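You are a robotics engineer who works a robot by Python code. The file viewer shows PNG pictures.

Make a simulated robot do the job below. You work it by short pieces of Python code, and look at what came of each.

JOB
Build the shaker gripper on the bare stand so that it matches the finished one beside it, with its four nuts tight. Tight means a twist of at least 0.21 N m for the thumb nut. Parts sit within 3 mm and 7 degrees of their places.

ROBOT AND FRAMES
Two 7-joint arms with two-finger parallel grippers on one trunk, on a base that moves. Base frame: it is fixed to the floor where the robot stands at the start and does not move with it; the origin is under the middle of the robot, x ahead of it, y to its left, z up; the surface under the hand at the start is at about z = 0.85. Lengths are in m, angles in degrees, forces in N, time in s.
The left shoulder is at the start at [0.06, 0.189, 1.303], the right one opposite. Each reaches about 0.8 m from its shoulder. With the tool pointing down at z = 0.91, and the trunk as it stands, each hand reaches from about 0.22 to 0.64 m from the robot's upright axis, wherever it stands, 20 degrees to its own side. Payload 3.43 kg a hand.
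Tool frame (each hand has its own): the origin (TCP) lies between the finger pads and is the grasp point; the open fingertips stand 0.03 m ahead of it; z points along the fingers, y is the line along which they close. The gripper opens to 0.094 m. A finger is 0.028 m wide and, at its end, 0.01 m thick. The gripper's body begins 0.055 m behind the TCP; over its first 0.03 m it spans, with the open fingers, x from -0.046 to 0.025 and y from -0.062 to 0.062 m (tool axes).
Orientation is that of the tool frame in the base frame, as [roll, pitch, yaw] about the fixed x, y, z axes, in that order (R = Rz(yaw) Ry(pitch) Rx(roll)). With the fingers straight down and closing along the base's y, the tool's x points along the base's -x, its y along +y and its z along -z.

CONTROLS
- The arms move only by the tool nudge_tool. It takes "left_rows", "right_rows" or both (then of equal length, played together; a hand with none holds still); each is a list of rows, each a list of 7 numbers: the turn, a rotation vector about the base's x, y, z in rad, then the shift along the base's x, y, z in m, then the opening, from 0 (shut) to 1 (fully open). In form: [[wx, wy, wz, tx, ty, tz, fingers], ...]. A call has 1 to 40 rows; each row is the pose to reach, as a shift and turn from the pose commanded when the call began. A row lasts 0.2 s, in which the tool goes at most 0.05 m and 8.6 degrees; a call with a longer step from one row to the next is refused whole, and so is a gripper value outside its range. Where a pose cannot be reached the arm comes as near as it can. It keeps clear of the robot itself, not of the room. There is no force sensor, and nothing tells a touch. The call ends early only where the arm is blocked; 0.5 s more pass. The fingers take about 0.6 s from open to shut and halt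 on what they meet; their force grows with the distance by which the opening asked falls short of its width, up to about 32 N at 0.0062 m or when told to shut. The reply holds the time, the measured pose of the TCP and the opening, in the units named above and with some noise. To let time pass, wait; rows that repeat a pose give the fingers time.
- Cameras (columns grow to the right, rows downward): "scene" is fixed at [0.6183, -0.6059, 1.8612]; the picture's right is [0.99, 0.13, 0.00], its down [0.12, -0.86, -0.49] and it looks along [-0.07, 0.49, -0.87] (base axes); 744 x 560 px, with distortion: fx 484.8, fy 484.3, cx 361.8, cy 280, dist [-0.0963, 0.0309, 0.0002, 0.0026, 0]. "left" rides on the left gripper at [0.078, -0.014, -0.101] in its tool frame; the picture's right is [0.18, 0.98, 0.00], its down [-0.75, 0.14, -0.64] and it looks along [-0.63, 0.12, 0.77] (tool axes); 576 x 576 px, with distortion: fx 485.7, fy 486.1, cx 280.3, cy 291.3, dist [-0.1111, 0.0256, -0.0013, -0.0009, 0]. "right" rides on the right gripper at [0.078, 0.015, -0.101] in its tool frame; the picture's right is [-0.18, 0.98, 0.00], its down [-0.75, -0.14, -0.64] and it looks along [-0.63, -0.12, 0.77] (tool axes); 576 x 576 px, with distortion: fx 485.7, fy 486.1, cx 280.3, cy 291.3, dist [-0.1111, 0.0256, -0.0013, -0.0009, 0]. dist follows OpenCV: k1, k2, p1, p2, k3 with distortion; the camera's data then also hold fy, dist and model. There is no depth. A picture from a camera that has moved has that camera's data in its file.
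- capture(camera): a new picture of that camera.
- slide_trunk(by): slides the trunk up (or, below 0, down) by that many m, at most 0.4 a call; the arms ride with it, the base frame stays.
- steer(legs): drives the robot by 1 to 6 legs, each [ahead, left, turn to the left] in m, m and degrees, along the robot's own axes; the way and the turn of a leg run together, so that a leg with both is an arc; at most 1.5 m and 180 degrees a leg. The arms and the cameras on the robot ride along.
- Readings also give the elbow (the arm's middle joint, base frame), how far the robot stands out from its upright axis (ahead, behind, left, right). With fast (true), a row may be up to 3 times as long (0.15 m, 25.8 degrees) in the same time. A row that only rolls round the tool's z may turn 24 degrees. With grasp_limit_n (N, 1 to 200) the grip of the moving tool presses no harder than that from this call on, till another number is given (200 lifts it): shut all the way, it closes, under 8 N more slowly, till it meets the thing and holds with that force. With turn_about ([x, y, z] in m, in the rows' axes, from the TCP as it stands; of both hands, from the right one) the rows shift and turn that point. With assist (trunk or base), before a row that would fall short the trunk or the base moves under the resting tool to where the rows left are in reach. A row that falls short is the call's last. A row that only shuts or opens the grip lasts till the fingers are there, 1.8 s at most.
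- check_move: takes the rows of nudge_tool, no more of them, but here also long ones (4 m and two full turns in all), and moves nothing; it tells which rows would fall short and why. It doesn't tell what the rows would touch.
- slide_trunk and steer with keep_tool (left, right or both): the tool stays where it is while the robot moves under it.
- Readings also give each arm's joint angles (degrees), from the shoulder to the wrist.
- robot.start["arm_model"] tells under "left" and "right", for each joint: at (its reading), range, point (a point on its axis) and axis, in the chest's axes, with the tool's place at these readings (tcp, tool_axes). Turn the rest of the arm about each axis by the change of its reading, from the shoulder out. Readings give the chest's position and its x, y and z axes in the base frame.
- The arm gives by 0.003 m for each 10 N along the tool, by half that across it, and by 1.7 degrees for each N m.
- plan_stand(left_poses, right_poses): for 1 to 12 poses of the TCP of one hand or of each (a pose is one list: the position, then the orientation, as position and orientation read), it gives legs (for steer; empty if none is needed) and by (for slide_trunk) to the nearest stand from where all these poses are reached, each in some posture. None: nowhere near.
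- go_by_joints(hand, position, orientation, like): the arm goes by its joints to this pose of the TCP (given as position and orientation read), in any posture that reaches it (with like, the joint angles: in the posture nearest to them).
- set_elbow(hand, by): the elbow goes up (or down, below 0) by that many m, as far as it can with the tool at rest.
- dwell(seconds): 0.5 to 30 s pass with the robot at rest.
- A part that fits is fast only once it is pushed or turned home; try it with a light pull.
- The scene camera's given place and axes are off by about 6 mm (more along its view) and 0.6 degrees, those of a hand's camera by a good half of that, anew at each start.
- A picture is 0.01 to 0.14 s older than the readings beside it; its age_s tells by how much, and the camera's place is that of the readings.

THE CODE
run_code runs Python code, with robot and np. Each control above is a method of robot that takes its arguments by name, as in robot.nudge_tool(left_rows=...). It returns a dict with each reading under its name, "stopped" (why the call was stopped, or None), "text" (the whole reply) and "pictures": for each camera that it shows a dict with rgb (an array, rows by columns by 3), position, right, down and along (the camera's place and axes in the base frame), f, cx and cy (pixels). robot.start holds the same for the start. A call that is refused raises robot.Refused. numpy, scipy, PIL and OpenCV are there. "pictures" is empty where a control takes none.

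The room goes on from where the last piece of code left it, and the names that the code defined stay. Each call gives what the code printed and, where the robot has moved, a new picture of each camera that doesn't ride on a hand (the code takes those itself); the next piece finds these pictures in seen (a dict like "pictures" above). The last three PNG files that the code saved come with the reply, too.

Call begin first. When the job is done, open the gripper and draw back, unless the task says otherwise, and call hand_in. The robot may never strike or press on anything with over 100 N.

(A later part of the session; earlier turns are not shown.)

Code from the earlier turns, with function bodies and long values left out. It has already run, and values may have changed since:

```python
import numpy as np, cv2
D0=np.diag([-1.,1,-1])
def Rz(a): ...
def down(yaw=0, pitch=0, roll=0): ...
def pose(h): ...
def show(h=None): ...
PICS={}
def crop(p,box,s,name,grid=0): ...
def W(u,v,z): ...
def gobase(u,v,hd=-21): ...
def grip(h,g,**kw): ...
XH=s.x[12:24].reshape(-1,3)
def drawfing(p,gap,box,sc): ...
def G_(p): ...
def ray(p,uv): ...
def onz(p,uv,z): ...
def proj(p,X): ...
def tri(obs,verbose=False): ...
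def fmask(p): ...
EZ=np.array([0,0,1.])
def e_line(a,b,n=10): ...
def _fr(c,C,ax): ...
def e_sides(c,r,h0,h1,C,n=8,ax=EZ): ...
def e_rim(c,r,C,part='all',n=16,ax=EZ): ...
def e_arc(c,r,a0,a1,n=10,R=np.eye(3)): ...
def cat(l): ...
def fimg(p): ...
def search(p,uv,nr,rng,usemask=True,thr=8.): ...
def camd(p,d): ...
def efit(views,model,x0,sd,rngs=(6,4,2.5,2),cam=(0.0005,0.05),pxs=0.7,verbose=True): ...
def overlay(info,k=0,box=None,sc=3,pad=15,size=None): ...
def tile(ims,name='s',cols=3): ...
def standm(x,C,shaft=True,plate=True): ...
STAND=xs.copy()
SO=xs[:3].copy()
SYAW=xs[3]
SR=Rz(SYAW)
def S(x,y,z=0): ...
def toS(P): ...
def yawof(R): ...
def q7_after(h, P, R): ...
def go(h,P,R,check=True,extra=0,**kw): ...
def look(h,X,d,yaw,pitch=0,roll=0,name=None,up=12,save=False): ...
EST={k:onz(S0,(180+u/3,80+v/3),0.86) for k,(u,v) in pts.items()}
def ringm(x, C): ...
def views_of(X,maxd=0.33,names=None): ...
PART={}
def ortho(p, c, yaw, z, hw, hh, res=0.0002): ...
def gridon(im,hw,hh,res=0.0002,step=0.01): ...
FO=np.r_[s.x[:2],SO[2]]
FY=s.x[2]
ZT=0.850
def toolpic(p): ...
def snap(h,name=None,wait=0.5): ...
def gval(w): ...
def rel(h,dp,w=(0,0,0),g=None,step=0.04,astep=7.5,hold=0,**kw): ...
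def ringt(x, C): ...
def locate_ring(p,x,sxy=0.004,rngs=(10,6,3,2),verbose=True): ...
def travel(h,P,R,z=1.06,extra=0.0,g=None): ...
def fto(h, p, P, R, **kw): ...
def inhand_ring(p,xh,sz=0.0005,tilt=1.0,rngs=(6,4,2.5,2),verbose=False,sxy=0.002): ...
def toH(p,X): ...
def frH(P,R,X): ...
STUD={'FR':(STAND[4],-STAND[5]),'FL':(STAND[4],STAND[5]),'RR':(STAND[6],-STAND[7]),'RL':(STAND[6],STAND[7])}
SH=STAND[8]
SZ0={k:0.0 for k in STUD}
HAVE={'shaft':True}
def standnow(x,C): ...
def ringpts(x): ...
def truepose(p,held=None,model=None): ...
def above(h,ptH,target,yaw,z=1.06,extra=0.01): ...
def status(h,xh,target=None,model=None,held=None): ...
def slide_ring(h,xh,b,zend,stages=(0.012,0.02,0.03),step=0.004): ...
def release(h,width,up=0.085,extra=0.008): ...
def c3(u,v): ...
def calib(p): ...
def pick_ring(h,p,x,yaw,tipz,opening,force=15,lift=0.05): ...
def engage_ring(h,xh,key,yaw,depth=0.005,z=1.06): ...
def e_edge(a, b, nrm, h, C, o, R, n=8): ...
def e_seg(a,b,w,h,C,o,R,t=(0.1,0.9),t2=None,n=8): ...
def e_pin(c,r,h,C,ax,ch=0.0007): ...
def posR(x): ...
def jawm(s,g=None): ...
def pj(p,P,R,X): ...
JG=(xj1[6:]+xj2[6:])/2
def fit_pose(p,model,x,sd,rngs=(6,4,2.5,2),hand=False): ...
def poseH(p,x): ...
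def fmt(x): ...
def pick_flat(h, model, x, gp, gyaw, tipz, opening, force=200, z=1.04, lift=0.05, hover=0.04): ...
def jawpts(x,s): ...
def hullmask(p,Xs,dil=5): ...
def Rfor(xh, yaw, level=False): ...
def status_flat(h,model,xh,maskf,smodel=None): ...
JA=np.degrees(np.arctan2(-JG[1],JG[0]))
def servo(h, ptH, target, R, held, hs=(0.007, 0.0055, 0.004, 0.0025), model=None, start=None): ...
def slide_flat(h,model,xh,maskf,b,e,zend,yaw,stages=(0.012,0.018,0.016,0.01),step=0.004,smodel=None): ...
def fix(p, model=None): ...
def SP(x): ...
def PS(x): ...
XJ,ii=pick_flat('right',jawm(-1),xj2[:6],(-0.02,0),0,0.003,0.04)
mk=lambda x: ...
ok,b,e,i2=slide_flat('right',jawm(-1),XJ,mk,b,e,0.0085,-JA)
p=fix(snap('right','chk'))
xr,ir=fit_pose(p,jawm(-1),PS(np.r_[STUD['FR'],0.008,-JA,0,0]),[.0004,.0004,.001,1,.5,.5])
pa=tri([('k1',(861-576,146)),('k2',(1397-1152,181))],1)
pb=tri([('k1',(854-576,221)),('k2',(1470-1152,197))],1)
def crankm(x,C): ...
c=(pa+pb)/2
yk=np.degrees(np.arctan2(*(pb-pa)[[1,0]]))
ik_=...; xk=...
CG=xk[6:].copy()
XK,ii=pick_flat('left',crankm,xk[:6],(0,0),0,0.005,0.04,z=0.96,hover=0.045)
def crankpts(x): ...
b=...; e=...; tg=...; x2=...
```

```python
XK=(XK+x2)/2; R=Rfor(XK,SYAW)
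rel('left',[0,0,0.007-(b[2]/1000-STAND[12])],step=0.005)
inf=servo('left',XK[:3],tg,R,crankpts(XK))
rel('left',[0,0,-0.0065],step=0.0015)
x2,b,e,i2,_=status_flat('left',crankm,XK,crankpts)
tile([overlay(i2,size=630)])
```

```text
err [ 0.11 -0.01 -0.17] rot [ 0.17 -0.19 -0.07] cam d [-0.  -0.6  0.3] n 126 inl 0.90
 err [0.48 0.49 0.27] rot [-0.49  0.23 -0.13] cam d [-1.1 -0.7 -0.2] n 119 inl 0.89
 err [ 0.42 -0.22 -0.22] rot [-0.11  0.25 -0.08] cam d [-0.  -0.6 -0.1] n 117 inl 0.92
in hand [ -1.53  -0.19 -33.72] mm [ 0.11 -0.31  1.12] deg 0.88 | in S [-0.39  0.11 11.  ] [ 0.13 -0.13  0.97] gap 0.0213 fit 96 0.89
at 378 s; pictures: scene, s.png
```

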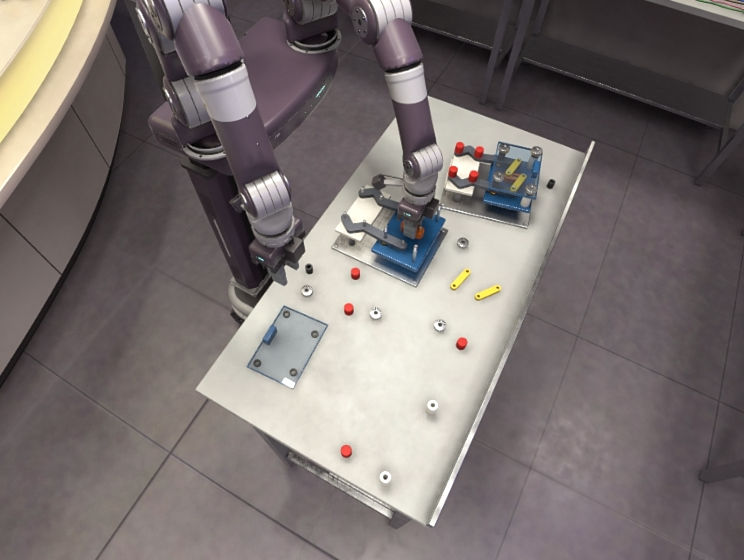

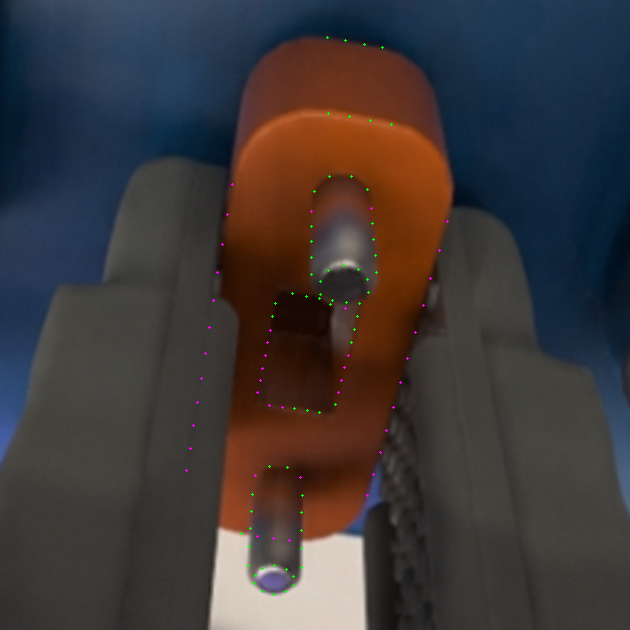

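```python
ok,b,e,i2=slide_flat('left',crankm,XK,crankpts,b,e,0.0003,0,stages=(0.006,0.006),step=0.002)
assert ok
rel('left',[0,0,-0.0008]); release('left',0.0216,up=0.09); HAVE['shaft']=False
grip('left',1.0)
def survey(p,verbose=True):
    p=fix(p); out={}; infs=[]
    for k,m,x0,sd in[('crank',crankm,np.r_[0,0,0,0,0,0],[.0005,.0005,.001,2,.5,.5]),('L',jawm(1),np.r_[STUD['FL'],0.008,JA,0,0],[.0004,.0004,.0005,2,.3,.3]),('R',jawm(-1),np.r_[STUD['FR'],0.008,-JA,0,0],[.0004,.0004,.0005,2,.3,.3])]:
        x,i_=fit_pose(p,m,PS(x0),sd); out[k]=SP(x); infs.append(i_)
        if verbose: print(k,fmt(SP(x)),i_['n'],'%.2f'%i_['inl'])
    return out,infs
p=look('left',S(-0.01,0,0.02),0.23,SYAW,up=15,name='a1'); o,infs=survey(p)
tile([overlay(infs[0],box=(0,0,576,420),sc=2)])
```

```text
in hand [ -1.3   -0.07 -33.79] mm [0.16 0.   0.25] deg 0.92 | in S [-0.92  0.31  5.73] [ 0.15  0.12 -0.03] gap 0.0213 fit 84 0.89
in hand [ -1.25  -0.17 -33.83] mm [ 0.12 -0.22  0.19] deg 0.96 | in S [-0.93  0.21  1.76] [ 0.03 -0.24  0.12] gap 0.0213 fit 73 0.89
in hand [ -1.23  -0.18 -33.84] mm [ 0.09 -0.27  0.17] deg 0.95 | in S [-0.91  0.18  1.71] [-0.04 -0.32  0.08] gap 0.0213 fit 73 0.92
in hand [ -1.5   -0.28 -33.72] mm [ 0.07 -0.53  0.92] deg 0.89 | in S [-1.19  0.08  1.83] [-0.06 -0.53  0.83] gap 0.0213 fit 73 0.92
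in hand [ -1.48  -0.29 -33.73] mm [ 0.08 -0.55  0.9 ] deg 0.85 | in S [-1.16  0.04  1.82] [-0.05 -0.54  0.81] gap 0.0213 fit 73 0.90
in hand [ -1.45  -0.26 -33.74] mm [ 0.06 -0.48  0.83] deg 0.87 | in S [-1.12  0.05  1.76] [-0.07 -0.48  0.68] gap 0.0213 fit 73 0.90
crank [-0.52  0.34  1.19] mm [-0.04  0.11  0.02] deg 121 0.88
L [-44.97  49.68   7.8 ] mm [ 5.64 -0.06 -0.04] deg 100 0.88
R [-44.86 -49.56   8.15] mm [-5.45  0.05 -0.1 ] deg 75 0.71
at 390 s; pictures: scene, s.png
```

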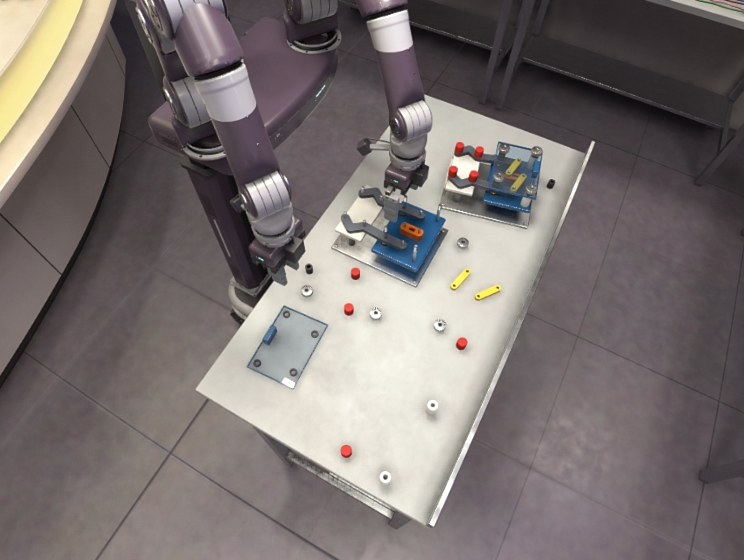

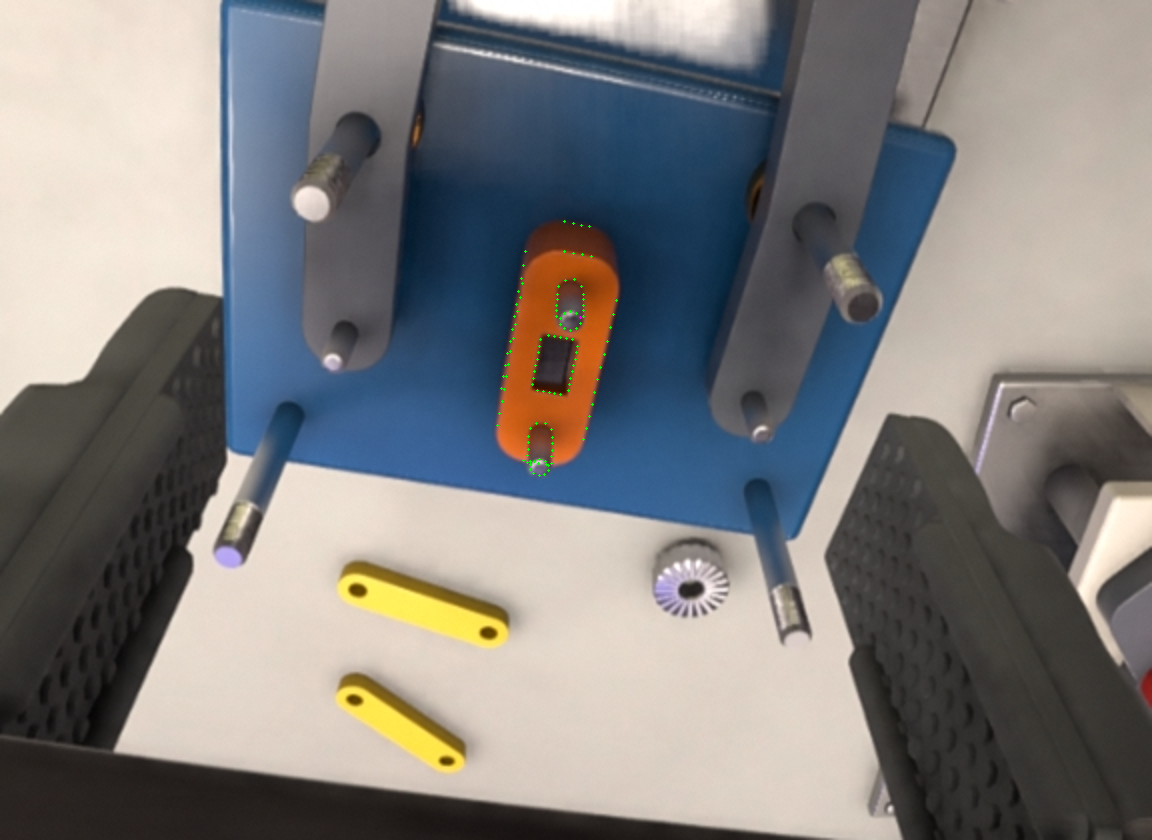

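```python
def slide_flat(h,model,xh,maskf,b,e,zend,yaw,stages=(0.012,0.018,0.016,0.01),step=0.004,smodel=None):
    k=0; i2=None
    while k<6:
        rem=b[2]/1000-zend; d=min(stages[min(k,len(stages)-1)],rem); z0=b[2]; k+=1
        if d<0.0005: break
        w=np.array([0,0,np.radians(yaw-e[0])*0.7]); P,R=pose(h)
        r=rel(h,np.array([0,0,-d])-np.cross(w,R@D0@xh[:3]),w,step=step); x2,b,e,i2,inf=status_flat(h,model,xh,maskf,smodel)
        if r['stopped'] or (z0-b[2])/1000<d-0.002 or np.linalg.norm(x2[:3]-xh[:3])>0.002: print('HELD UP'); return False,b,e,i2
        if d==rem: break
    return True,b,e,i2
def slide_ring(h,xh,b,zend,stages=(0.012,0.02,0.03),step=0.004,model=None):
    k=0; i2=None
    while k<6:
        rem=b[2]/1000-zend; d=min(stages[min(k,len(stages)-1)],rem); z0=b[2]; k+=1
        if d<0.0005: break
        r=rel(h,[0,0,-d],step=step); x2,b,p,i2=status(h,xh,model=model)
        if r['stopped'] or (z0-b[2])/1000<d-0.002 or np.linalg.norm(x2[:3]-xh[:3])>0.002: print('HELD UP'); return False,b,i2
        if d==rem: break
    return True,b,i2
look('left',S(0,0,0.02),0.22,SYAW-75,up=15,name='a2')
go('left',W(0.48,0.68,1.12),down(-21)); gobase(0.21,0.33)
go('right',S(-0.02,-0.1,0.17),down(20),g=1.0)
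look('right',S(0,0,0.02),0.22,49,up=15,name='a3'); look('right',S(0,0,0.02),0.22,130,up=15,name='a4')
def asm(x,C):
    return cat([standnow(None,C),crankm(PS(np.r_[x[0:4],0,0]),C),jawm(1)(PS(np.r_[x[4:8],0,0]),C),jawm(-1)(PS(np.r_[x[8:12],0,0]),C)])
AV=[n for n in('a1','a2','a3','a4') if n in PICS]
xa,ia=efit(AV,asm,np.r_[o['crank'][:4],o['L'][:4],o['R'][:4]],[.0005,.0005,.001,1]*3,rngs=(4,3,2,2)); print(xa.reshape(3,4)*[1000,1000,1000,1])
def pins(xa):
    k=lambda i,v:xa[i:i+3]+Rz(xa[i+3])@np.array(v)
    return dict(cF=k(0,[-CG[5],0,CG[2]+CG[7]]),cR=k(0,[CG[5],0,CG[2]+CG[7]]),jL=k(4,[JG[0],JG[1],JG[8]+JG[11]]),jR=k(8,[JG[0],-JG[1],JG[8]+JG[11]]))
PN=pins(xa); print({k:(v*1000).round(2) for k,v in PN.items()},np.linalg.norm((PN['cF']-PN['jL'])[:2]),np.linalg.norm((PN['cR']-PN['jR'])[:2]))
LG=np.array([0.02674,0.0078,0.0075,0.0033])
def linkm(x,C):
    q=x[6:] if len(x)>6 else LG; o=np.array(x[:3]); R=posR(x); ax=R[:,2]; a,w,h,r=q; T3=lambda v:o+R@np.r_[v,h]
    return cat([e_seg((-a,0),(a,0),w,h,C,o,R,(0.02,0.98),n=14),e_arc(T3((a,0)),w,-80,80,12,R),e_arc(T3((-a,0)),w,100,260,12,R),e_rim(T3((a,0)),r,C,'all',16,ax),e_rim(T3((-a,0)),r,C,'all',16,ax)])
XL1=np.r_[XH[2:,:2].mean(0),ZT,56.6,0,0]; XL2=np.r_[XH[:2,:2].mean(0),ZT,33.2,0,0]
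for X in(XL1,XL2):
    xx,ii_=efit(['c6','c7','c9','c10','c14','c15'],linkm,np.r_[X,LG],[.001,.001,.0003,1,0,0,.0005,.001,.001,.0005],rngs=(4,3,2,2)); print(xx)
tile([overlay(ia,k,box=(80,0,500,420),sc=1.4) for k in range(1,len(AV))])
```

```text
base (array([0.2102, 0.3307]), -21.1) None
fit n 1715 inl 0.90 med 0.24
[[ -0.3048   0.32     0.6493  -0.0075]
 [-45.3192  49.5747   8.2578   5.6717]
 [-44.9742 -49.4264   8.4343  -5.5025]]
{'cF': array([-19.24,   0.32,  35.29]), 'cR': array([18.63,  0.32, 35.29]), 'jL': array([-0.42, 49.46, 34.83]), 'jR': array([ -0.08, -49.18,  35.  ])} 0.05261938423924325 0.05291512765519975
fit n 567 inl 0.99 med 0.12
[ 0.7682  0.001   0.8499 56.5707  0.      0.      0.0267  0.0079  0.008   0.0035]
fit n 571 inl 1.00 med 0.12
[ 0.834  -0.0262  0.8498 33.1699  0.      0.      0.0266  0.0079  0.0081  0.0034]
at 404 s; pictures: scene, s.png
```

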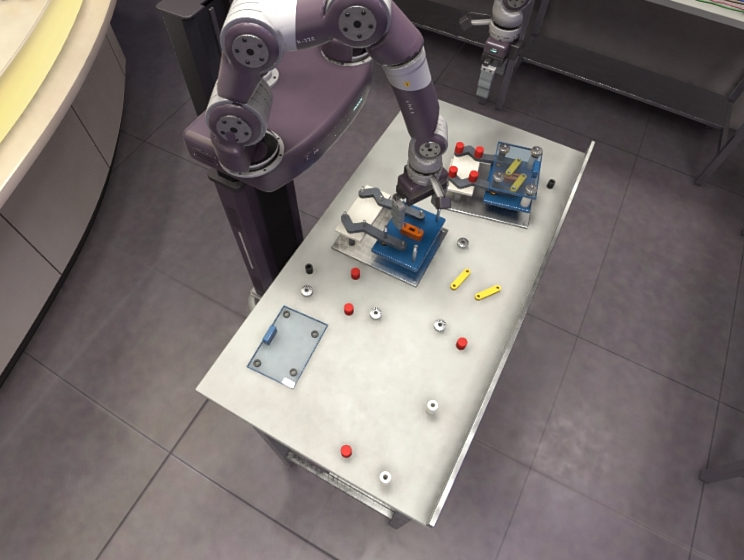

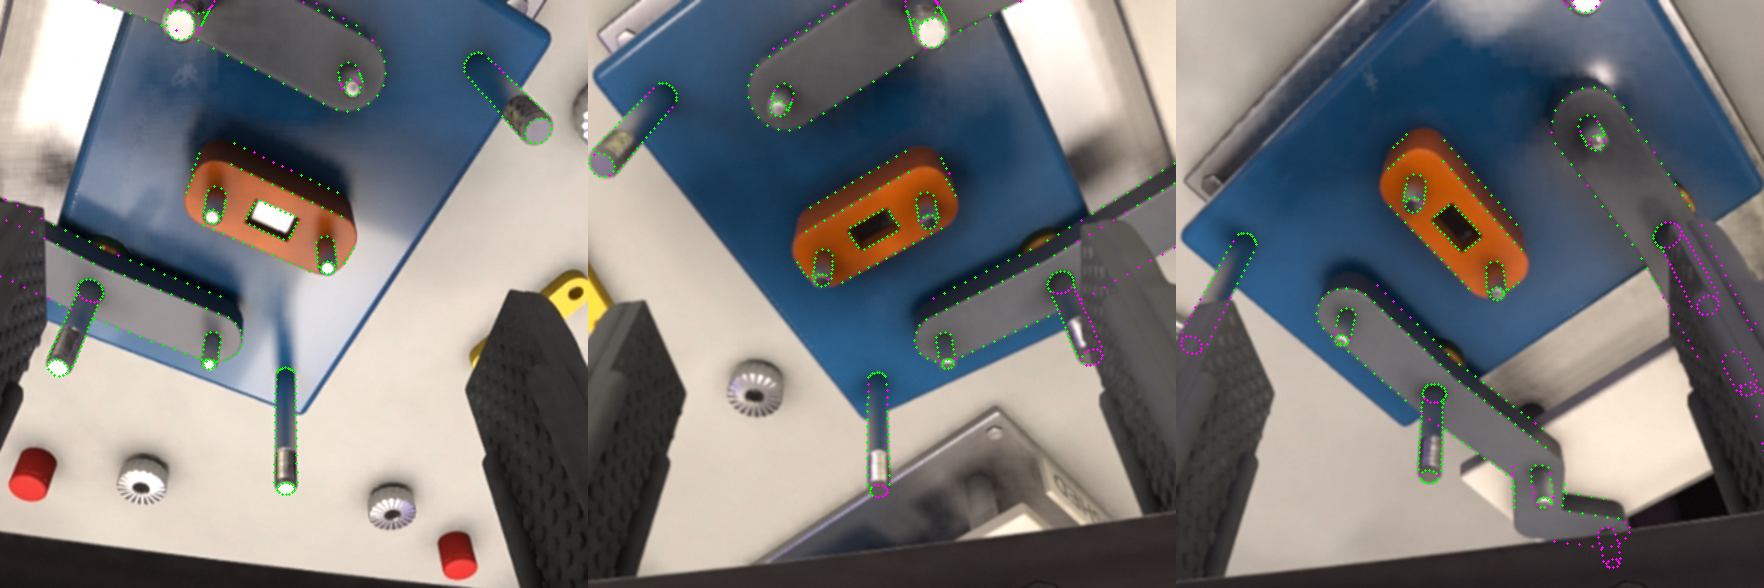

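```python
LG=np.array([0.0267,0.0079,0.008,0.00345])
def cylp(c,r,z0,z1): 
    a=np.linspace(0,2*np.pi,12,endpoint=False); return np.array([(c[0]+r*np.cos(t),c[1]+r*np.sin(t),z) for t in a for z in np.linspace(z0,z1,max(2,int((z1-z0)/0.006)+1))])
def boxp(o,yaw,x0,x1,y0,y1,z):
    return np.array([np.r_[(np.array([o[0],o[1],0])+Rz(yaw)@[x,y,0])[:2],z] for x in np.arange(x0,x1+1e-6,(x1-x0)/max(1,int((x1-x0)/0.006))) for y in np.arange(y0,y1+1e-6,(y1-y0)/max(1,int((y1-y0)/0.006)))])
OP={k:cylp(S(*v),0.004,SO[2],SO[2]+SH) for k,v in STUD.items()}
OP['plate']=boxp(SO,SYAW,-0.078,0.05,-0.078,0.078,SO[2]); OP['shelf']=boxp(SO,SYAW,-0.17,-0.10,-0.078,0.078,SO[2]+0.008); OP['sbase']=boxp(SO,SYAW,-0.18,0.06,-0.09,0.09,0.858)
OP['fincover']=np.vstack([boxp(FO,FY,-0.065,0.062,-0.085,0.085,z) for z in(0.90,0.93,0.955,0.975)]); OP['finjaws']=np.vstack([boxp(FO,FY,-0.172,-0.06,-0.078,0.078,z) for z in(0.91,0.93,0.953)]); OP['finbase']=boxp(FO,FY,-0.18,0.06,-0.09,0.09,0.858)
OP['lip']=np.array([W(0.875,v,z) for v in np.arange(-0.25,0.84,0.008) for z in(0.86,0.88,0.90,0.915)])
for k in('red1','red2','red4','blk1','blk2','nut1','nut2','nut3','nut4'): OP[k]=cylp(EST[k],0.013 if 'nut' in k else 0.0105,ZT,EST[k][2])
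for k in('red3','wh1','wh2'): OP[k]=cylp(PART[k],0.0105,ZT,ZT+PART[k][3])
OP['link1']=boxp(XL1,XL1[3],-.035,.035,-.008,.008,0.858); OP['link2']=boxp(XL2,XL2[3],-.035,.035,-.008,.008,0.858)
for k,v in PN.items(): OP[k]=cylp(S(*v),0.003,SO[2]+0.019,SO[2]+0.035)
def room(P,R,gap,skip=(),n=4):
    g=gap/2; B=[((-.014,.014),(g,g+.01),(0.0,.03)),((-.0165,.0165),(g,g+.018),(-.055,.013))]
    B+=[(b[0],(-b[1][1],-b[1][0]),b[2]) for b in B]+[((-.046,.025),(-.062,.062),(-.085,-.055)),((-.07,.05),(-.065,.065),(-.16,-.085)),((.03,.105),(-.04,.04),(-.14,-.08))]
    out=[]
    for k,X in OP.items():
        if k in skip: continue
        l=(X-np.array(P))@R; out.append((round(1000*min(np.linalg.norm(np.maximum(0,np.maximum(np.array(b)[:,0]-l,l-np.array(b)[:,1])),axis=1).min() for b in B),1),k))
    return [(k,float(d)) for d,k in sorted(out)[:n]]
print(room([*XL1[:2],0.882],down(XL1[3]),0.03,('link1',)))
def linkpts(x):
    o=np.array(x[:3]); R=posR(x); return [np.vstack([ringpts(np.r_[o+R@[s*LG[0],0,0],LG[2],LG[1]]) for s in(-1,1)])]
XL,ii=pick_flat('right',linkm,XL1,(0,0),0,0.002,0.03,z=1.03); del OP['link1']
asmnow=lambda x,C:asm(xa,C)
a_,b_=PN['cF'],PN['jL']; u_=(b_-a_)*[1,1,0]; u_/=np.linalg.norm(u_); mid=(a_+b_)/2+u_*0.00015; lyaw=np.degrees(np.arctan2(u_[1],u_[0])); print(mid,lyaw)
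tg=S(*mid); R=Rfor(XL,SYAW+lyaw); print(room(S(mid[0],mid[1],0.0195)-R@D0@XL[:3],R,0.024))
assert travel('right',tg+EZ*0.007-R@D0@XL[:3],R,z=1.03)
x2,b,e,i2,inf=status_flat('right',linkm,XL,linkpts,asmnow)
tile([overlay(ii[-1],size=630),overlay(inf,box=(0,0,576,420),sc=1.5)])
```

```text
[('link2', 19.2), ('RR', 33.6), ('plate', 42.6), ('sbase', 53.7)]
seen [767.86   1.4  849.86] mm [56.62  0.    0.  ] deg 98 0.94
at grasp [0.7682 0.0015 0.8819] [  0.66  -0.76 -32.12] mm [ 0.04  0.23 -0.01] deg off [ 0.66 -0.76 -0.  ] 0.90
again [ -0.2   -0.03 -32.31] mm [ 0.02  0.23 -0.01] deg
shut 0.0149 [  0.55  -0.38 -32.04] mm [ 0.12  0.07 -0.41] deg 0.76
lifted 0.0149 [  0.57  -0.43 -31.98] mm [ 0.14 -0.4  -0.51] deg 0.63 [0.0002 0.0001 0.0003 0.1532 0.7976 0.3405]
[-0.0098  0.025   0.0351] 69.04603131108269
[('cR', 4.5), ('FL', 7.3), ('cF', 12.4), ('jL', 13.0)]
in hand [  0.33  -0.39 -31.66] mm [ 0.27 -0.39 -0.28] deg 0.92 | in S [-11.39  25.5   40.42] [69.35  0.17 -0.41] gap 0.0149 fit 224 0.89
at 418 s; pictures: scene, s.png
```

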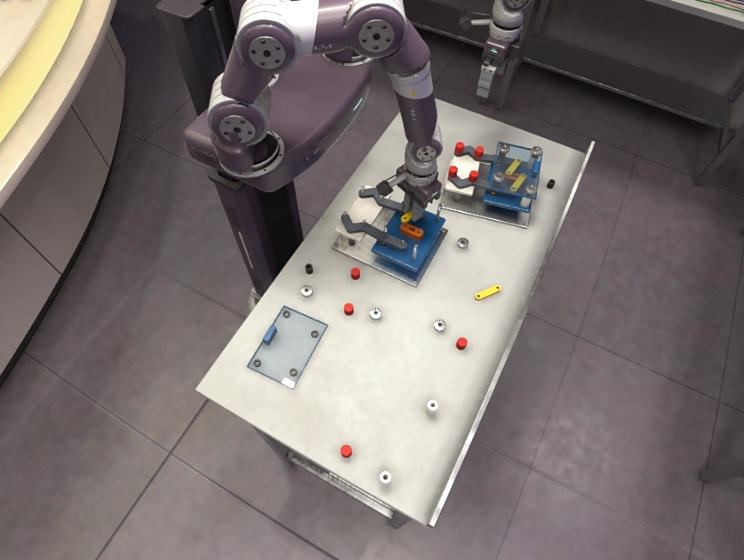

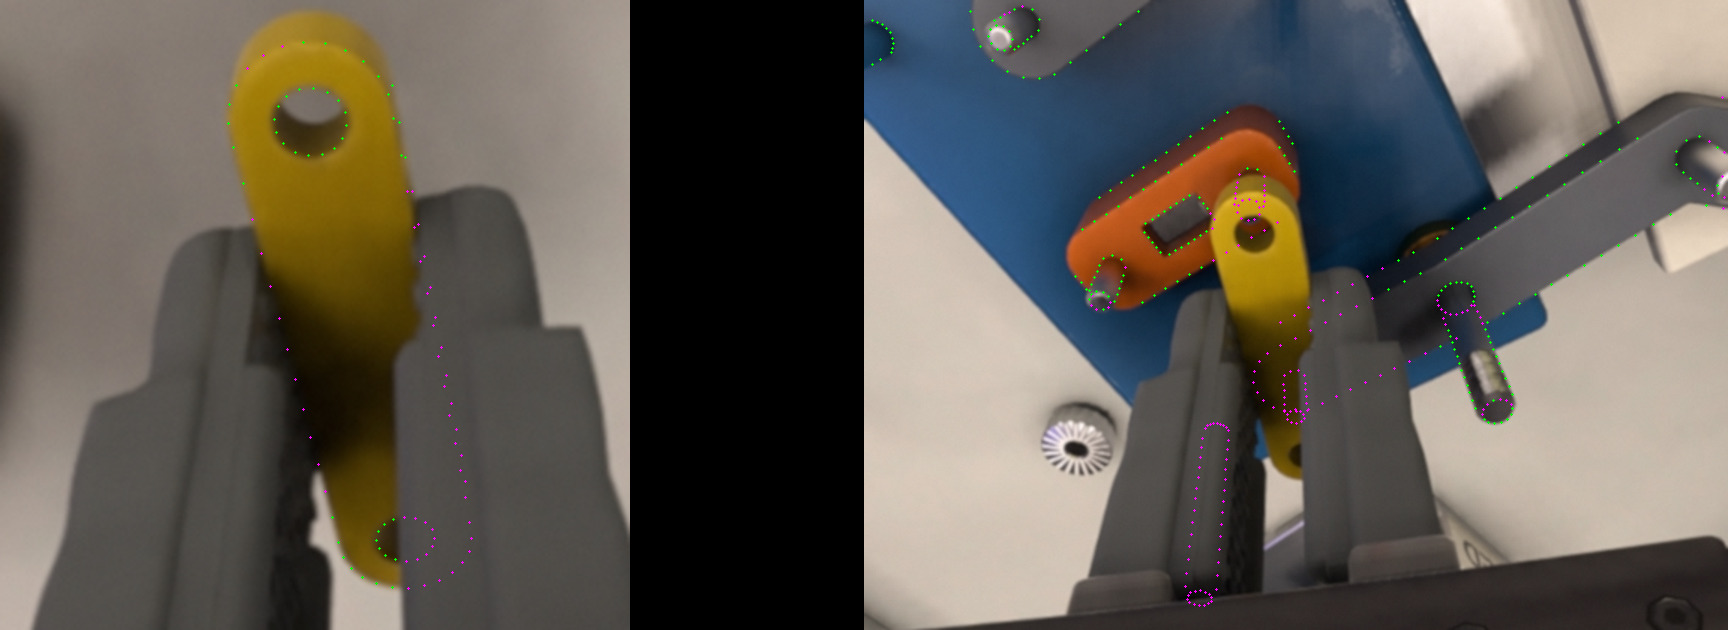

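```python
XL=(XL+x2)/2; R=Rfor(XL,SYAW+lyaw)
inf=servo('right',XL[:3],tg,R,linkpts(XL),model=asmnow)
rel('right',[0,0,-0.0065],step=0.0015)
x2,b,e,i2,inf=status_flat('right',linkm,XL,linkpts,asmnow); print(mid*1000,lyaw)
tile([overlay(i2,size=630,pad=30)])
```

```text
err [ 1.83 -0.46  1.64] rot [-0.46 -0.33 -0.23] cam d [-0.4  0.1 -0.2] n 229 inl 0.90
 err [0.85 0.05 0.33] rot [0.11 0.14 0.33] cam d [-0.   0.3  0. ] n 224 inl 0.90
 err [-0.07  0.1  -0.34] rot [0.11 0.14 0.32] cam d [-0.5  0.  -0.3] n 225 inl 0.90
in hand [  0.28  -0.48 -31.56] mm [ 0.19 -0.7  -0.18] deg 0.88 | in S [-9.93 24.86 30.28] [69.11 -0.79 -0.11] gap 0.0149 fit 176 0.79
[-9.7759 25.0323 35.0565] 69.04603131108269
at 423 s; pictures: scene, s.png
```

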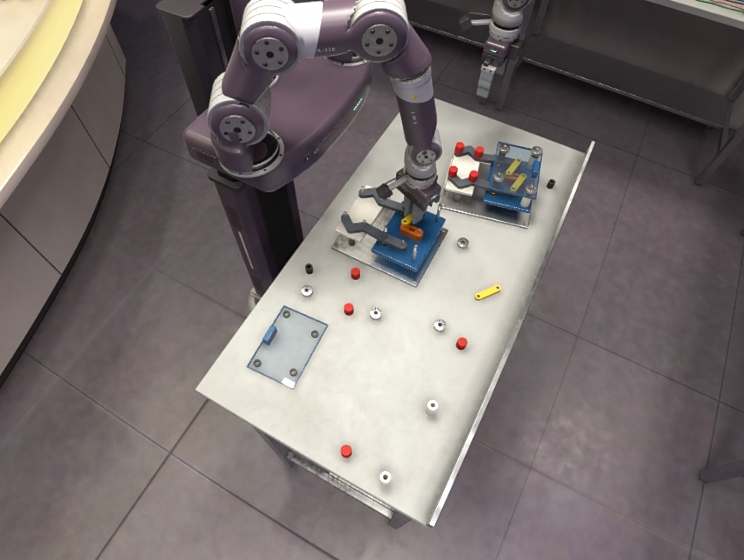

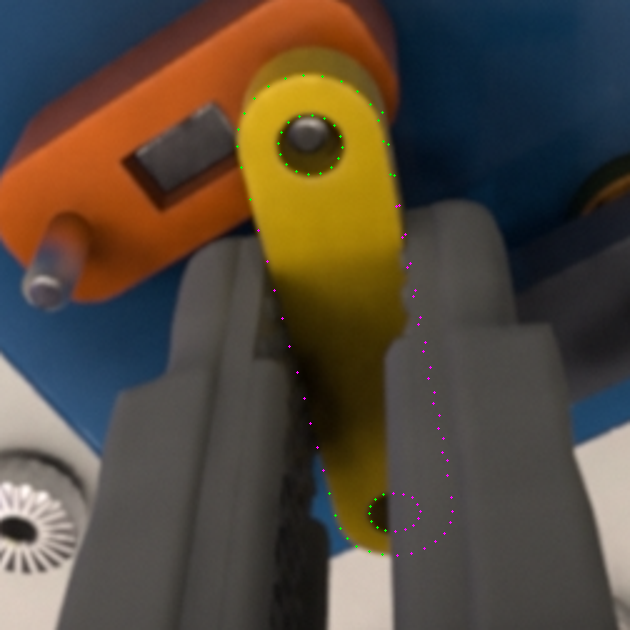

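```python
ok,b,e,i2=slide_flat('right',linkm,XL,linkpts,b,e,0.0202,lyaw,stages=(0.006,0.006),step=0.002,smodel=asmnow)
assert ok
release('right',0.0158,up=0.085,extra=0.006)
LK1=np.r_[mid[:2],0.0195,lyaw,0,0]
def asm2(x,C): return cat([asm(x[:12],C),linkm(PS(np.r_[x[12:16],0,0]),C)])
grip('right',1.0); snap('right','a5'); look('right',S(0,0,0.02),0.22,SYAW,up=15,name='a6')
xa2,ia=efit(['a5','a6'],asm2,np.r_[xa,LK1[:4]],[.0003,.0003,.0002,1]*3+[.0005,.0005,.002,1],rngs=(4,3,2,2)); print(xa2.reshape(4,4)*[1000,1000,1000,1])
PN=pins(xa2); print({k:(v*1000).round(2) for k,v in PN.items()},np.linalg.norm((PN['cF']-PN['jL'])[:2]),np.linalg.norm((PN['cR']-PN['jR'])[:2]))
print(room([*XL2[:2],0.882],down(XL2[3]),0.03,('link2',)))
XL,ii=pick_flat('right',linkm,XL2,(0,0),0,0.002,0.03,z=1.03); del OP['link2']
tile([overlay(ia,1,box=(80,0,500,420),sc=1.5),overlay(ii[-1],size=630)])
```

```text
in hand [  0.32  -0.42 -31.66] mm [ 0.09 -0.43 -0.21] deg 0.71 | in S [-9.98 24.93 25.3 ] [69.01 -0.53 -0.15] gap 0.0149 fit 165 0.82
in hand [  0.38  -0.49 -31.79] mm [ 0.1  -0.65 -0.34] deg 0.77 | in S [-9.82 24.44 19.55] [69.05 -0.71 -0.31] gap 0.0149 fit 172 0.84
fit n 882 inl 0.87 med 0.27
[[ -0.2088  -0.3053   0.7304   1.459 ]
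 [-45.375   49.6114   8.249    5.4395]
 [-44.9791 -49.5414   8.4132  -5.5409]
 [-10.2057  23.9471  20.6999  69.139 ]]
{'cF': array([-19.14,  -0.79,  35.37]), 'cR': array([18.72,  0.18, 35.37]), 'jL': array([-0.48, 49.32, 34.82]), 'jR': array([ -0.08, -49.33,  34.98])} 0.053465840596379495 0.05295257859632643
[('lip', 24.2), ('RR', 86.4), ('plate', 92.0), ('nut4', 97.8)]
seen [833.72 -25.74 849.97] mm [33.22  0.    0.  ] deg 98 0.95
at grasp [ 0.8343 -0.0255  0.8822] [ -1.43  -0.63 -32.22] mm [ 0.34  0.01 -0.1 ] deg off [-1.43 -0.63 -0.  ] 0.86
shut 0.0146 [ -1.62  -0.4  -32.23] mm [-0.29 -0.07  0.08] deg 0.87
lifted 0.0145 [ -1.65  -0.38 -32.19] mm [-0.3  -0.57  0.21] deg 0.69 [0.0002 0.0001 0.0003 0.1768 0.8277 0.3241]
at 443 s; pictures: scene, s.png
```

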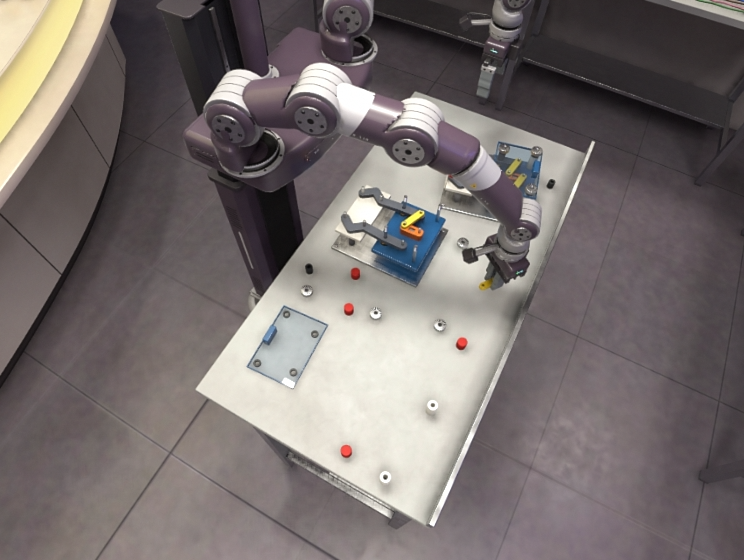

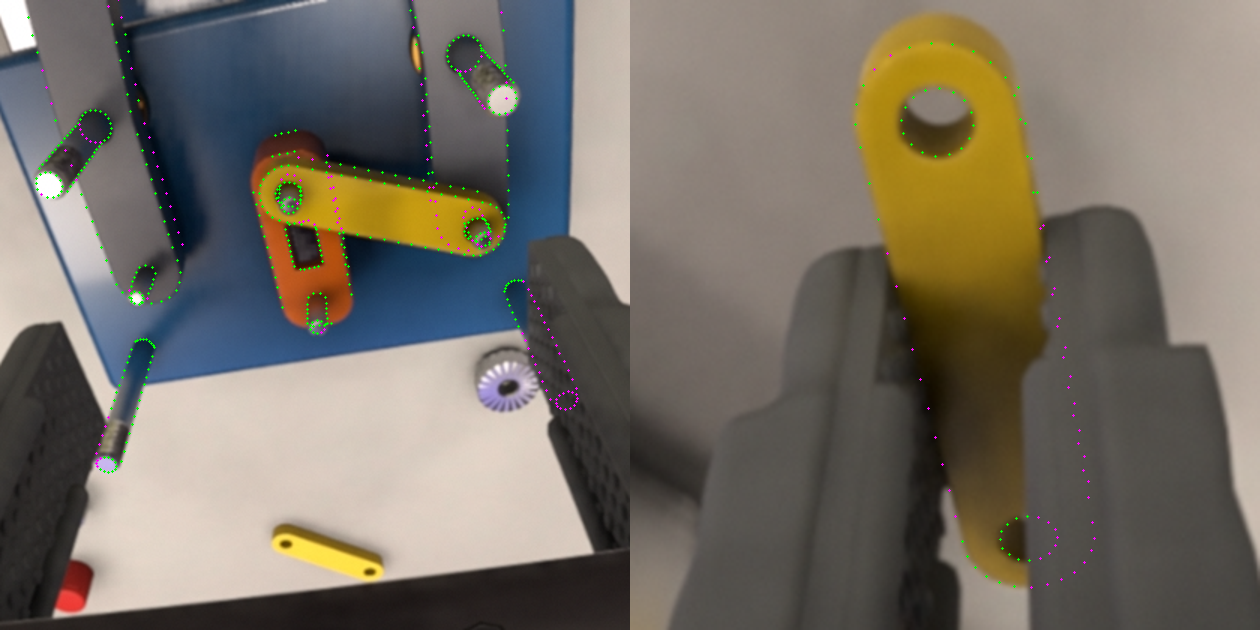

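```python
asmnow=lambda x,C:asm2(xa2,C)
a_,b_=PN['jR'],PN['cR']; u_=(b_-a_)*[1,1,0]; u_/=np.linalg.norm(u_); mid=(a_+b_)/2-u_*0.0001; lyaw=np.degrees(np.arctan2(u_[1],u_[0])); print(mid,lyaw)
tg=S(*mid); R=Rfor(XL,SYAW+lyaw); OP['LK1']=boxp(S(*xa2[12:15]),SYAW+69,-.035,.035,-.008,.008,SO[2]+0.028); print(room(S(mid[0],mid[1],0.0195)-R@D0@XL[:3],R,0.022))
assert travel('right',tg+EZ*0.007-R@D0@XL[:3],R,z=1.03)
x2,b,e,i2,inf=status_flat('right',linkm,XL,linkpts,asmnow)
XL=(XL+x2)/2; R=Rfor(XL,SYAW+lyaw)
inf=servo('right',XL[:3],tg,R,linkpts(XL),model=asmnow)
rel('right',[0,0,-0.0065],step=0.0015)
x2,b,e,i2,_=status_flat('right',linkm,XL,linkpts,asmnow); print(mid*1000,lyaw)
tile([overlay(inf,box=(80,0,500,420),sc=1.5),overlay(i2,size=630,pad=30)])
```

```text
[ 0.0093 -0.0247  0.0352] 69.20471769536006
[('cF', 4.8), ('LK1', 6.1), ('cR', 11.3), ('jR', 13.2)]
in hand [ -1.92  -0.31 -31.93] mm [ 0.19 -0.36  0.43] deg 0.88 | in S [ 10.03 -25.58  42.13] [69.9  -0.7   0.69] gap 0.0145 fit 303 0.82
 err [-0.62  0.76  0.05] rot [ 0.39  0.12 -0.45] cam d [ 0.8 -0.5 -0.2] n 306 inl 0.83
 err [ 0.14  0.75 -0.2 ] rot [-0.07 -0.03  0.08] cam d [-0.1 -0.6 -1.3] n 301 inl 0.83
 err [ 0.48 -0.45  0.1 ] rot [-0.09 -0.04  0.07] cam d [ 0.   0.4 -0.6] n 299 inl 0.79
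in hand [ -2.02  -0.33 -31.77] mm [ 0.12 -0.5   0.57] deg 0.86 | in S [  9.25 -25.79  30.62] [69.31 -0.39  0.53] gap 0.0145 fit 245 0.80
[  9.2833 -24.6682  35.1747] 69.20471769536006
at 452 s; pictures: scene, s.png
```

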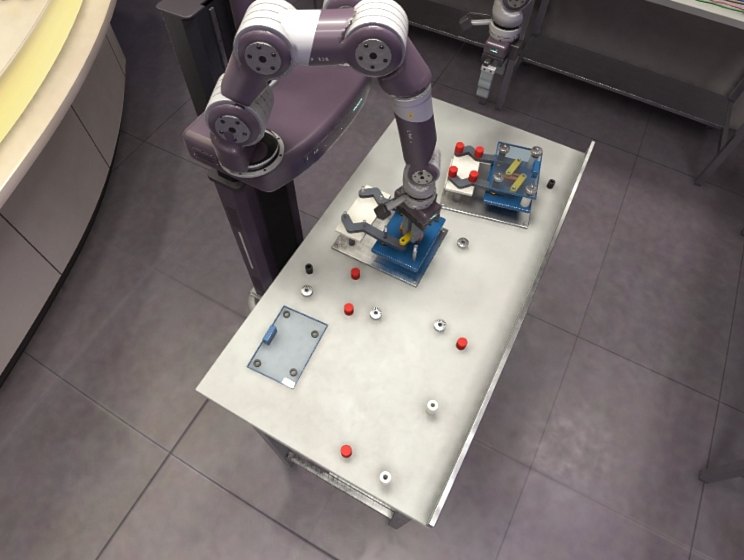

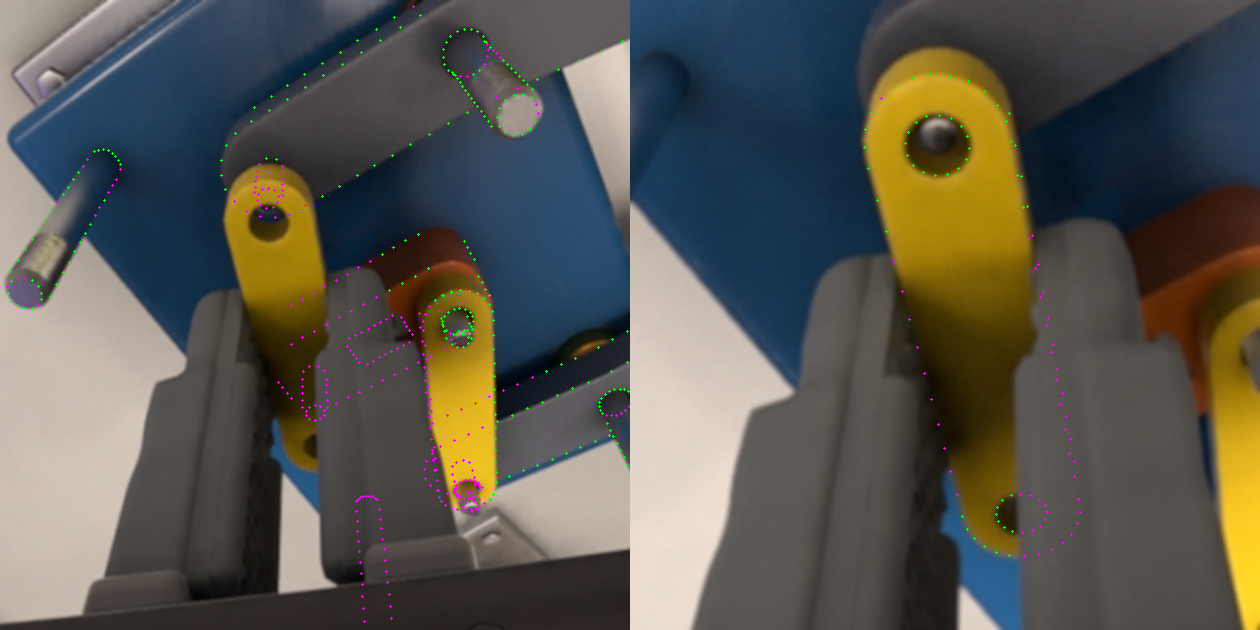

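```python
rel('right',SR@[0,0.0006,0]-EZ*0.001)
x2,b,e,i2,_=status_flat('right',linkm,XL,linkpts,asmnow)
ok,b,e,i2=slide_flat('right',linkm,XL,linkpts,b,e,0.0202,lyaw,stages=(0.005,0.006),step=0.002,smodel=asmnow)
assert ok
release('right',0.0158,up=0.085,extra=0.005)
def asm3(x,C): return cat([asm(x[:12],C),linkm(PS(np.r_[x[12:16],0,0]),C),linkm(PS(np.r_[x[16:20],0,0]),C)])
grip('right',1.0); snap('right','a7'); look('right',S(0,0,0.02),0.22,SYAW,up=15,name='a8'); look('right',S(0,0,0.02),0.30,70,30,up=12,name='a9')
xa3,ia=efit([n for n in('a7','a8','a9') if n in PICS],asm3,np.r_[xa2,mid[:2],0.0195,lyaw],[.0003,.0003,.0003,1]*3+[.0005,.0005,.002,1]*2,rngs=(4,3,2,2)); print(xa3.reshape(5,4)*[1000,1000,1000,1])
tile([np.array(crop('a8',(80,0,500,420),1.8,None)),np.array(crop('a9',(130,40,450,360),2.36,None))])
```

```text
in hand [ -2.01  -0.36 -31.76] mm [ 0.07 -0.6   0.7 ] deg 0.84 | in S [  9.36 -25.04  29.54] [69.24 -0.55  0.67] gap 0.0145 fit 239 0.82
in hand [ -1.95  -0.42 -32.02] mm [ 0.2  -0.65  0.33] deg 0.73 | in S [ 10.08 -24.79  24.69] [69.37 -0.54  0.4 ] gap 0.0145 fit 271 0.79
in hand [ -1.92  -0.44 -32.05] mm [ 0.15 -0.64  0.27] deg 0.80 | in S [  9.82 -25.33  20.5 ] [69.42 -0.64  0.23] gap 0.0145 fit 269 0.73
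fit n 1706 inl 0.87 med 0.31
[[  0.0301  -0.1021   0.6844   1.2137]
 [-45.3091  49.6735   8.0775   5.3738]
 [-44.7611 -49.6684   8.4922  -5.8874]
 [ -9.8443  24.0849  20.6561  69.5553]
 [  9.5476 -25.1727  20.7018  69.2824]]
at 467 s; pictures: scene, s.png
```

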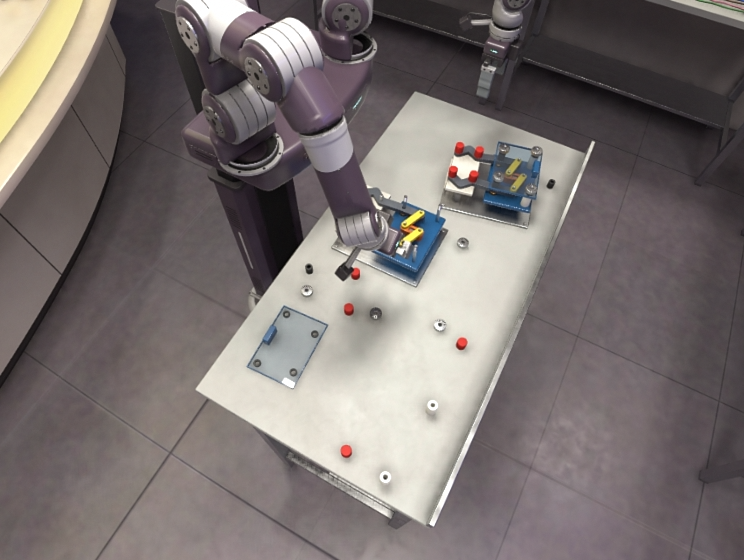

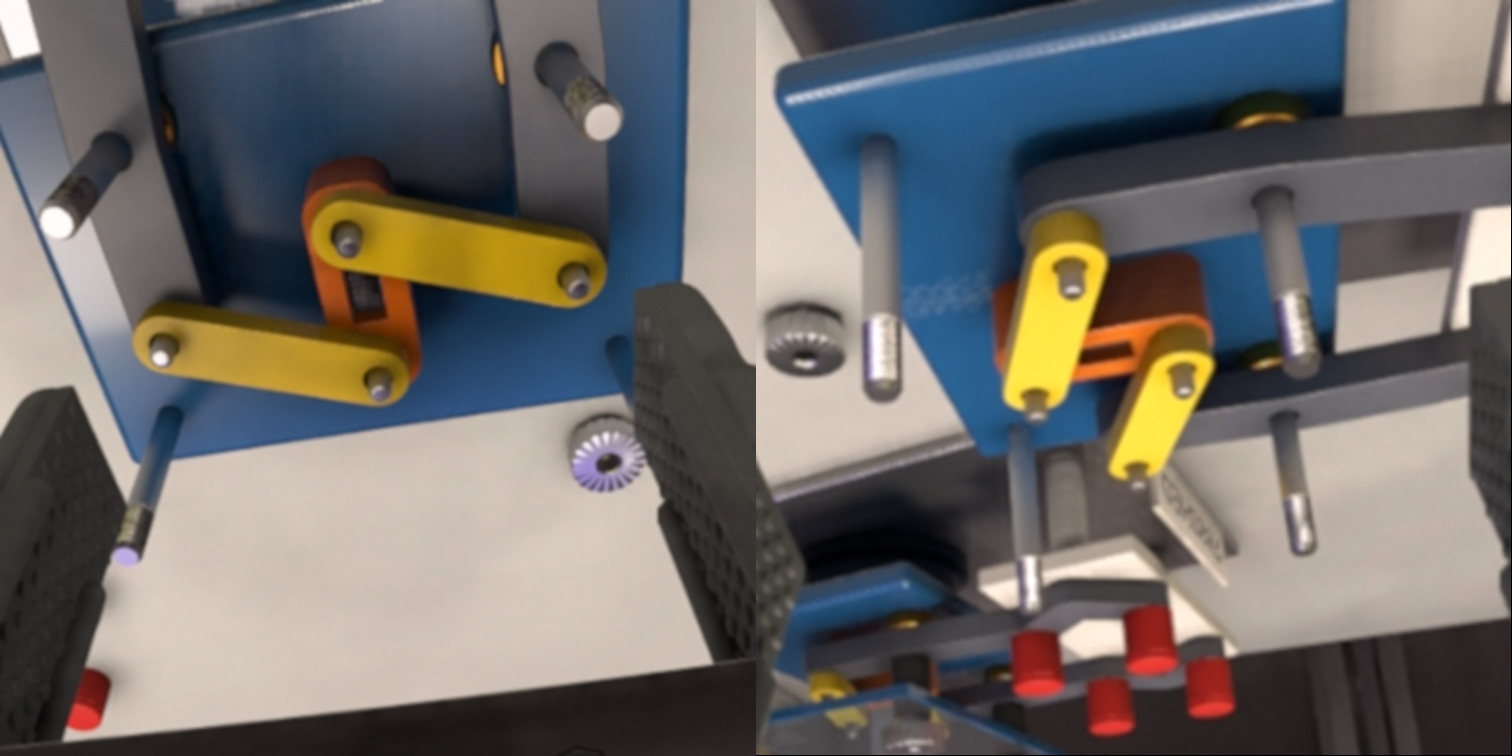

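```python
OP['LK2']=boxp(S(*xa3[16:19]),SYAW+69,-.035,.035,-.008,.008,SO[2]+0.029)
def ref(x,C): return cat([standnow(None,C),linkm(PS(np.r_[xa3[12:16],0,0]),C),linkm(PS(np.r_[xa3[16:20],0,0]),C)])
go('right',W(0.56,0.08,1.08),down(-21)); gobase(0.255,0.24)
def get_ring(h,key,x,yaw,tipz,opening,force=15,z=1.03,hover=0.03,lift=0.05,free=True):
    x=np.array(x,float); x[2]=ZT; print('room',room([x[0],x[1],ZT+0.03+tipz],down(yaw),opening,(key,)))
    if not travel(h,[x[0],x[1],ZT+0.03+x[3]+hover],down(yaw),z=z,g=gval(opening)): return None,[]
    p=snap(h); x,i0=locate_ring(p,x,sxy=0.003,verbose=False); xf,i1=efit([p],ringm,x,[.002,.002,.0002,.001,.0005,.0005*(x[5]>0)],cam=None,verbose=False); print('seen',x,'free',xf,'%d %.2f'%(i1['n'],i1['inl']))
    if i1['inl']<0.55: return None,[i1]
    xh,ii=pick_ring(h,p,x,yaw,tipz,opening,force,lift)
    if xh is not None: OP.pop(key,None)
    return xh,[i1]+ii
XR,ii=get_ring('right','wh2',PART['wh2'],-45,0.021,0.04)
tile([overlay(i_,size=450,pad=25) for i_ in (ii[0],ii[1],ii[-1])])
```

```text
base (array([0.2575, 0.2331]), -21.2) None
room [('lip', 54.1), ('red4', 63.7), ('wh1', 112.2), ('nut2', 264.3)]
seen [ 0.6441 -0.4744  0.85    0.0412  0.0103  0.0043] free [ 0.644  -0.4741  0.85    0.0417  0.0102  0.0045] 55 1.00
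at grasp [ 0.6454 -0.4759  0.9015] [ -1.25   0.33 -50.82] 0.82
again [  0.85   0.24 -52.06]
shut 0.0199 [  1.    -0.66 -51.98] [-0.3 -0.5] 0.74
lifted 0.0199 [  0.69  -0.26 -51.86] [-0.  -0.2] 0.93
at 483 s; pictures: scene, s.png
```

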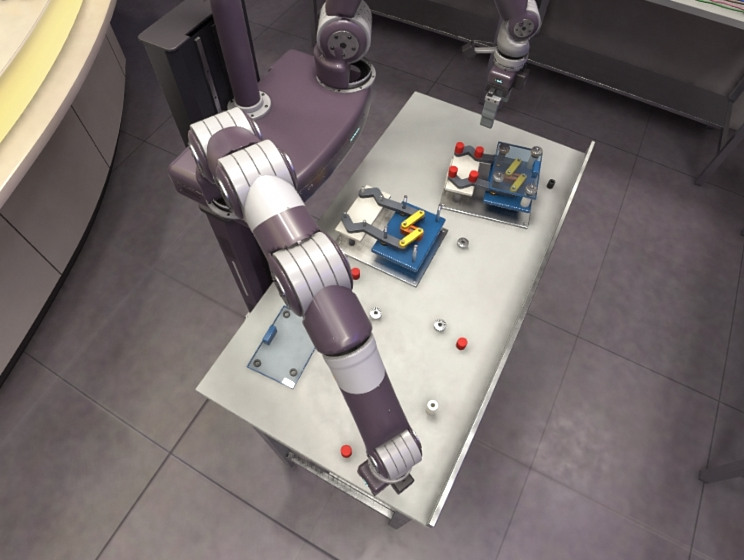

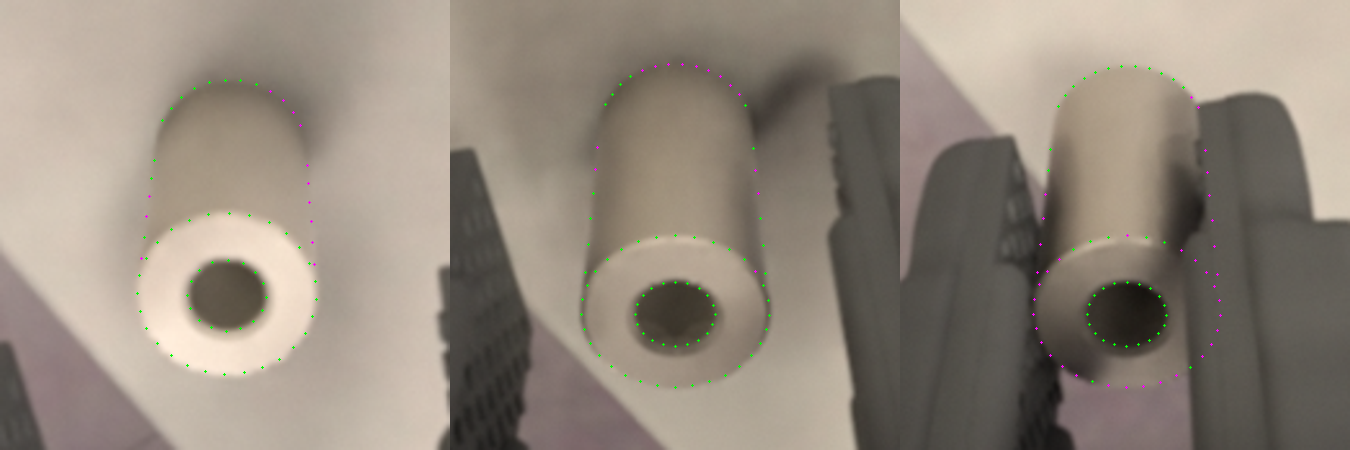

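```python
def engage_ring(h,xh,key,yaw,depth=0.005,z=None,model=None,top=None):
    tg=S(*STUD[key],SH) if top is None else top; z=z or 1.02-xh[2]
    R=down(yaw)
    if not travel(h,tg+EZ*0.007-Rz(yaw)@xh[:3],R,z=z,extra=max(0,-xh[2]-0.03)): return None
    p=snap(h); x2,i2=inhand_ring(p,xh,sz=0.0002,tilt=0.6); print('over stud',(x2[:3]*1000).round(2),x2[6:].round(1),'%d %.2f'%(i2['n'],i2['inl']))
    xh=(xh+x2)/2
    inf=servo(h,xh[:3],tg,R,[ringpts(xh)],model=model)
    rel(h,[0,0,-0.0025-depth],step=0.0015)
    x2,b,p,i2=status(h,xh,model=model); print('want',(toS(tg)*1000-[0,0,depth*1000]).round(2))
    return xh,b,inf,i2
rel('right',[0,0,0.12]); gobase(0.21,0.33)
XR,b,inf,i2=engage_ring('right',XR,'RL',SYAW,model=ref)
tile([overlay(inf,box=(0,0,576,420),sc=1.5),overlay(i2,size=630,pad=30)])
```

```text
base (array([0.209 , 0.3351]), -21.2) None
over stud [  0.67  -0.23 -51.78] [ 0.1 -0.2] 33 0.97
 err [ 0.02 -1.5   0.13] rot [0.19 0.08 0.03] cam d [0.3 0.1 0.7] n 186 inl 0.89
 err [ 0.08  0.81 -0.09] rot [-0.12 -0.11 -0.09] cam d [-0.4 -0.7 -0.4] n 190 inl 0.87
 err [-0.24 -0.33  0.9 ] rot [-0.14 -0.09 -0.1 ] cam d [-0.3 -0.5  0.2] n 183 inl 0.89
in hand [  0.45  -0.21 -51.4 ] [ 0.  -0.2] inl 0.91 bottom in S [37.34 66.25 56.75] gap 0.0199 fit n 172 0.87
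want [37.02 65.88 57.71]
at 496 s; pictures: scene, s.png
```

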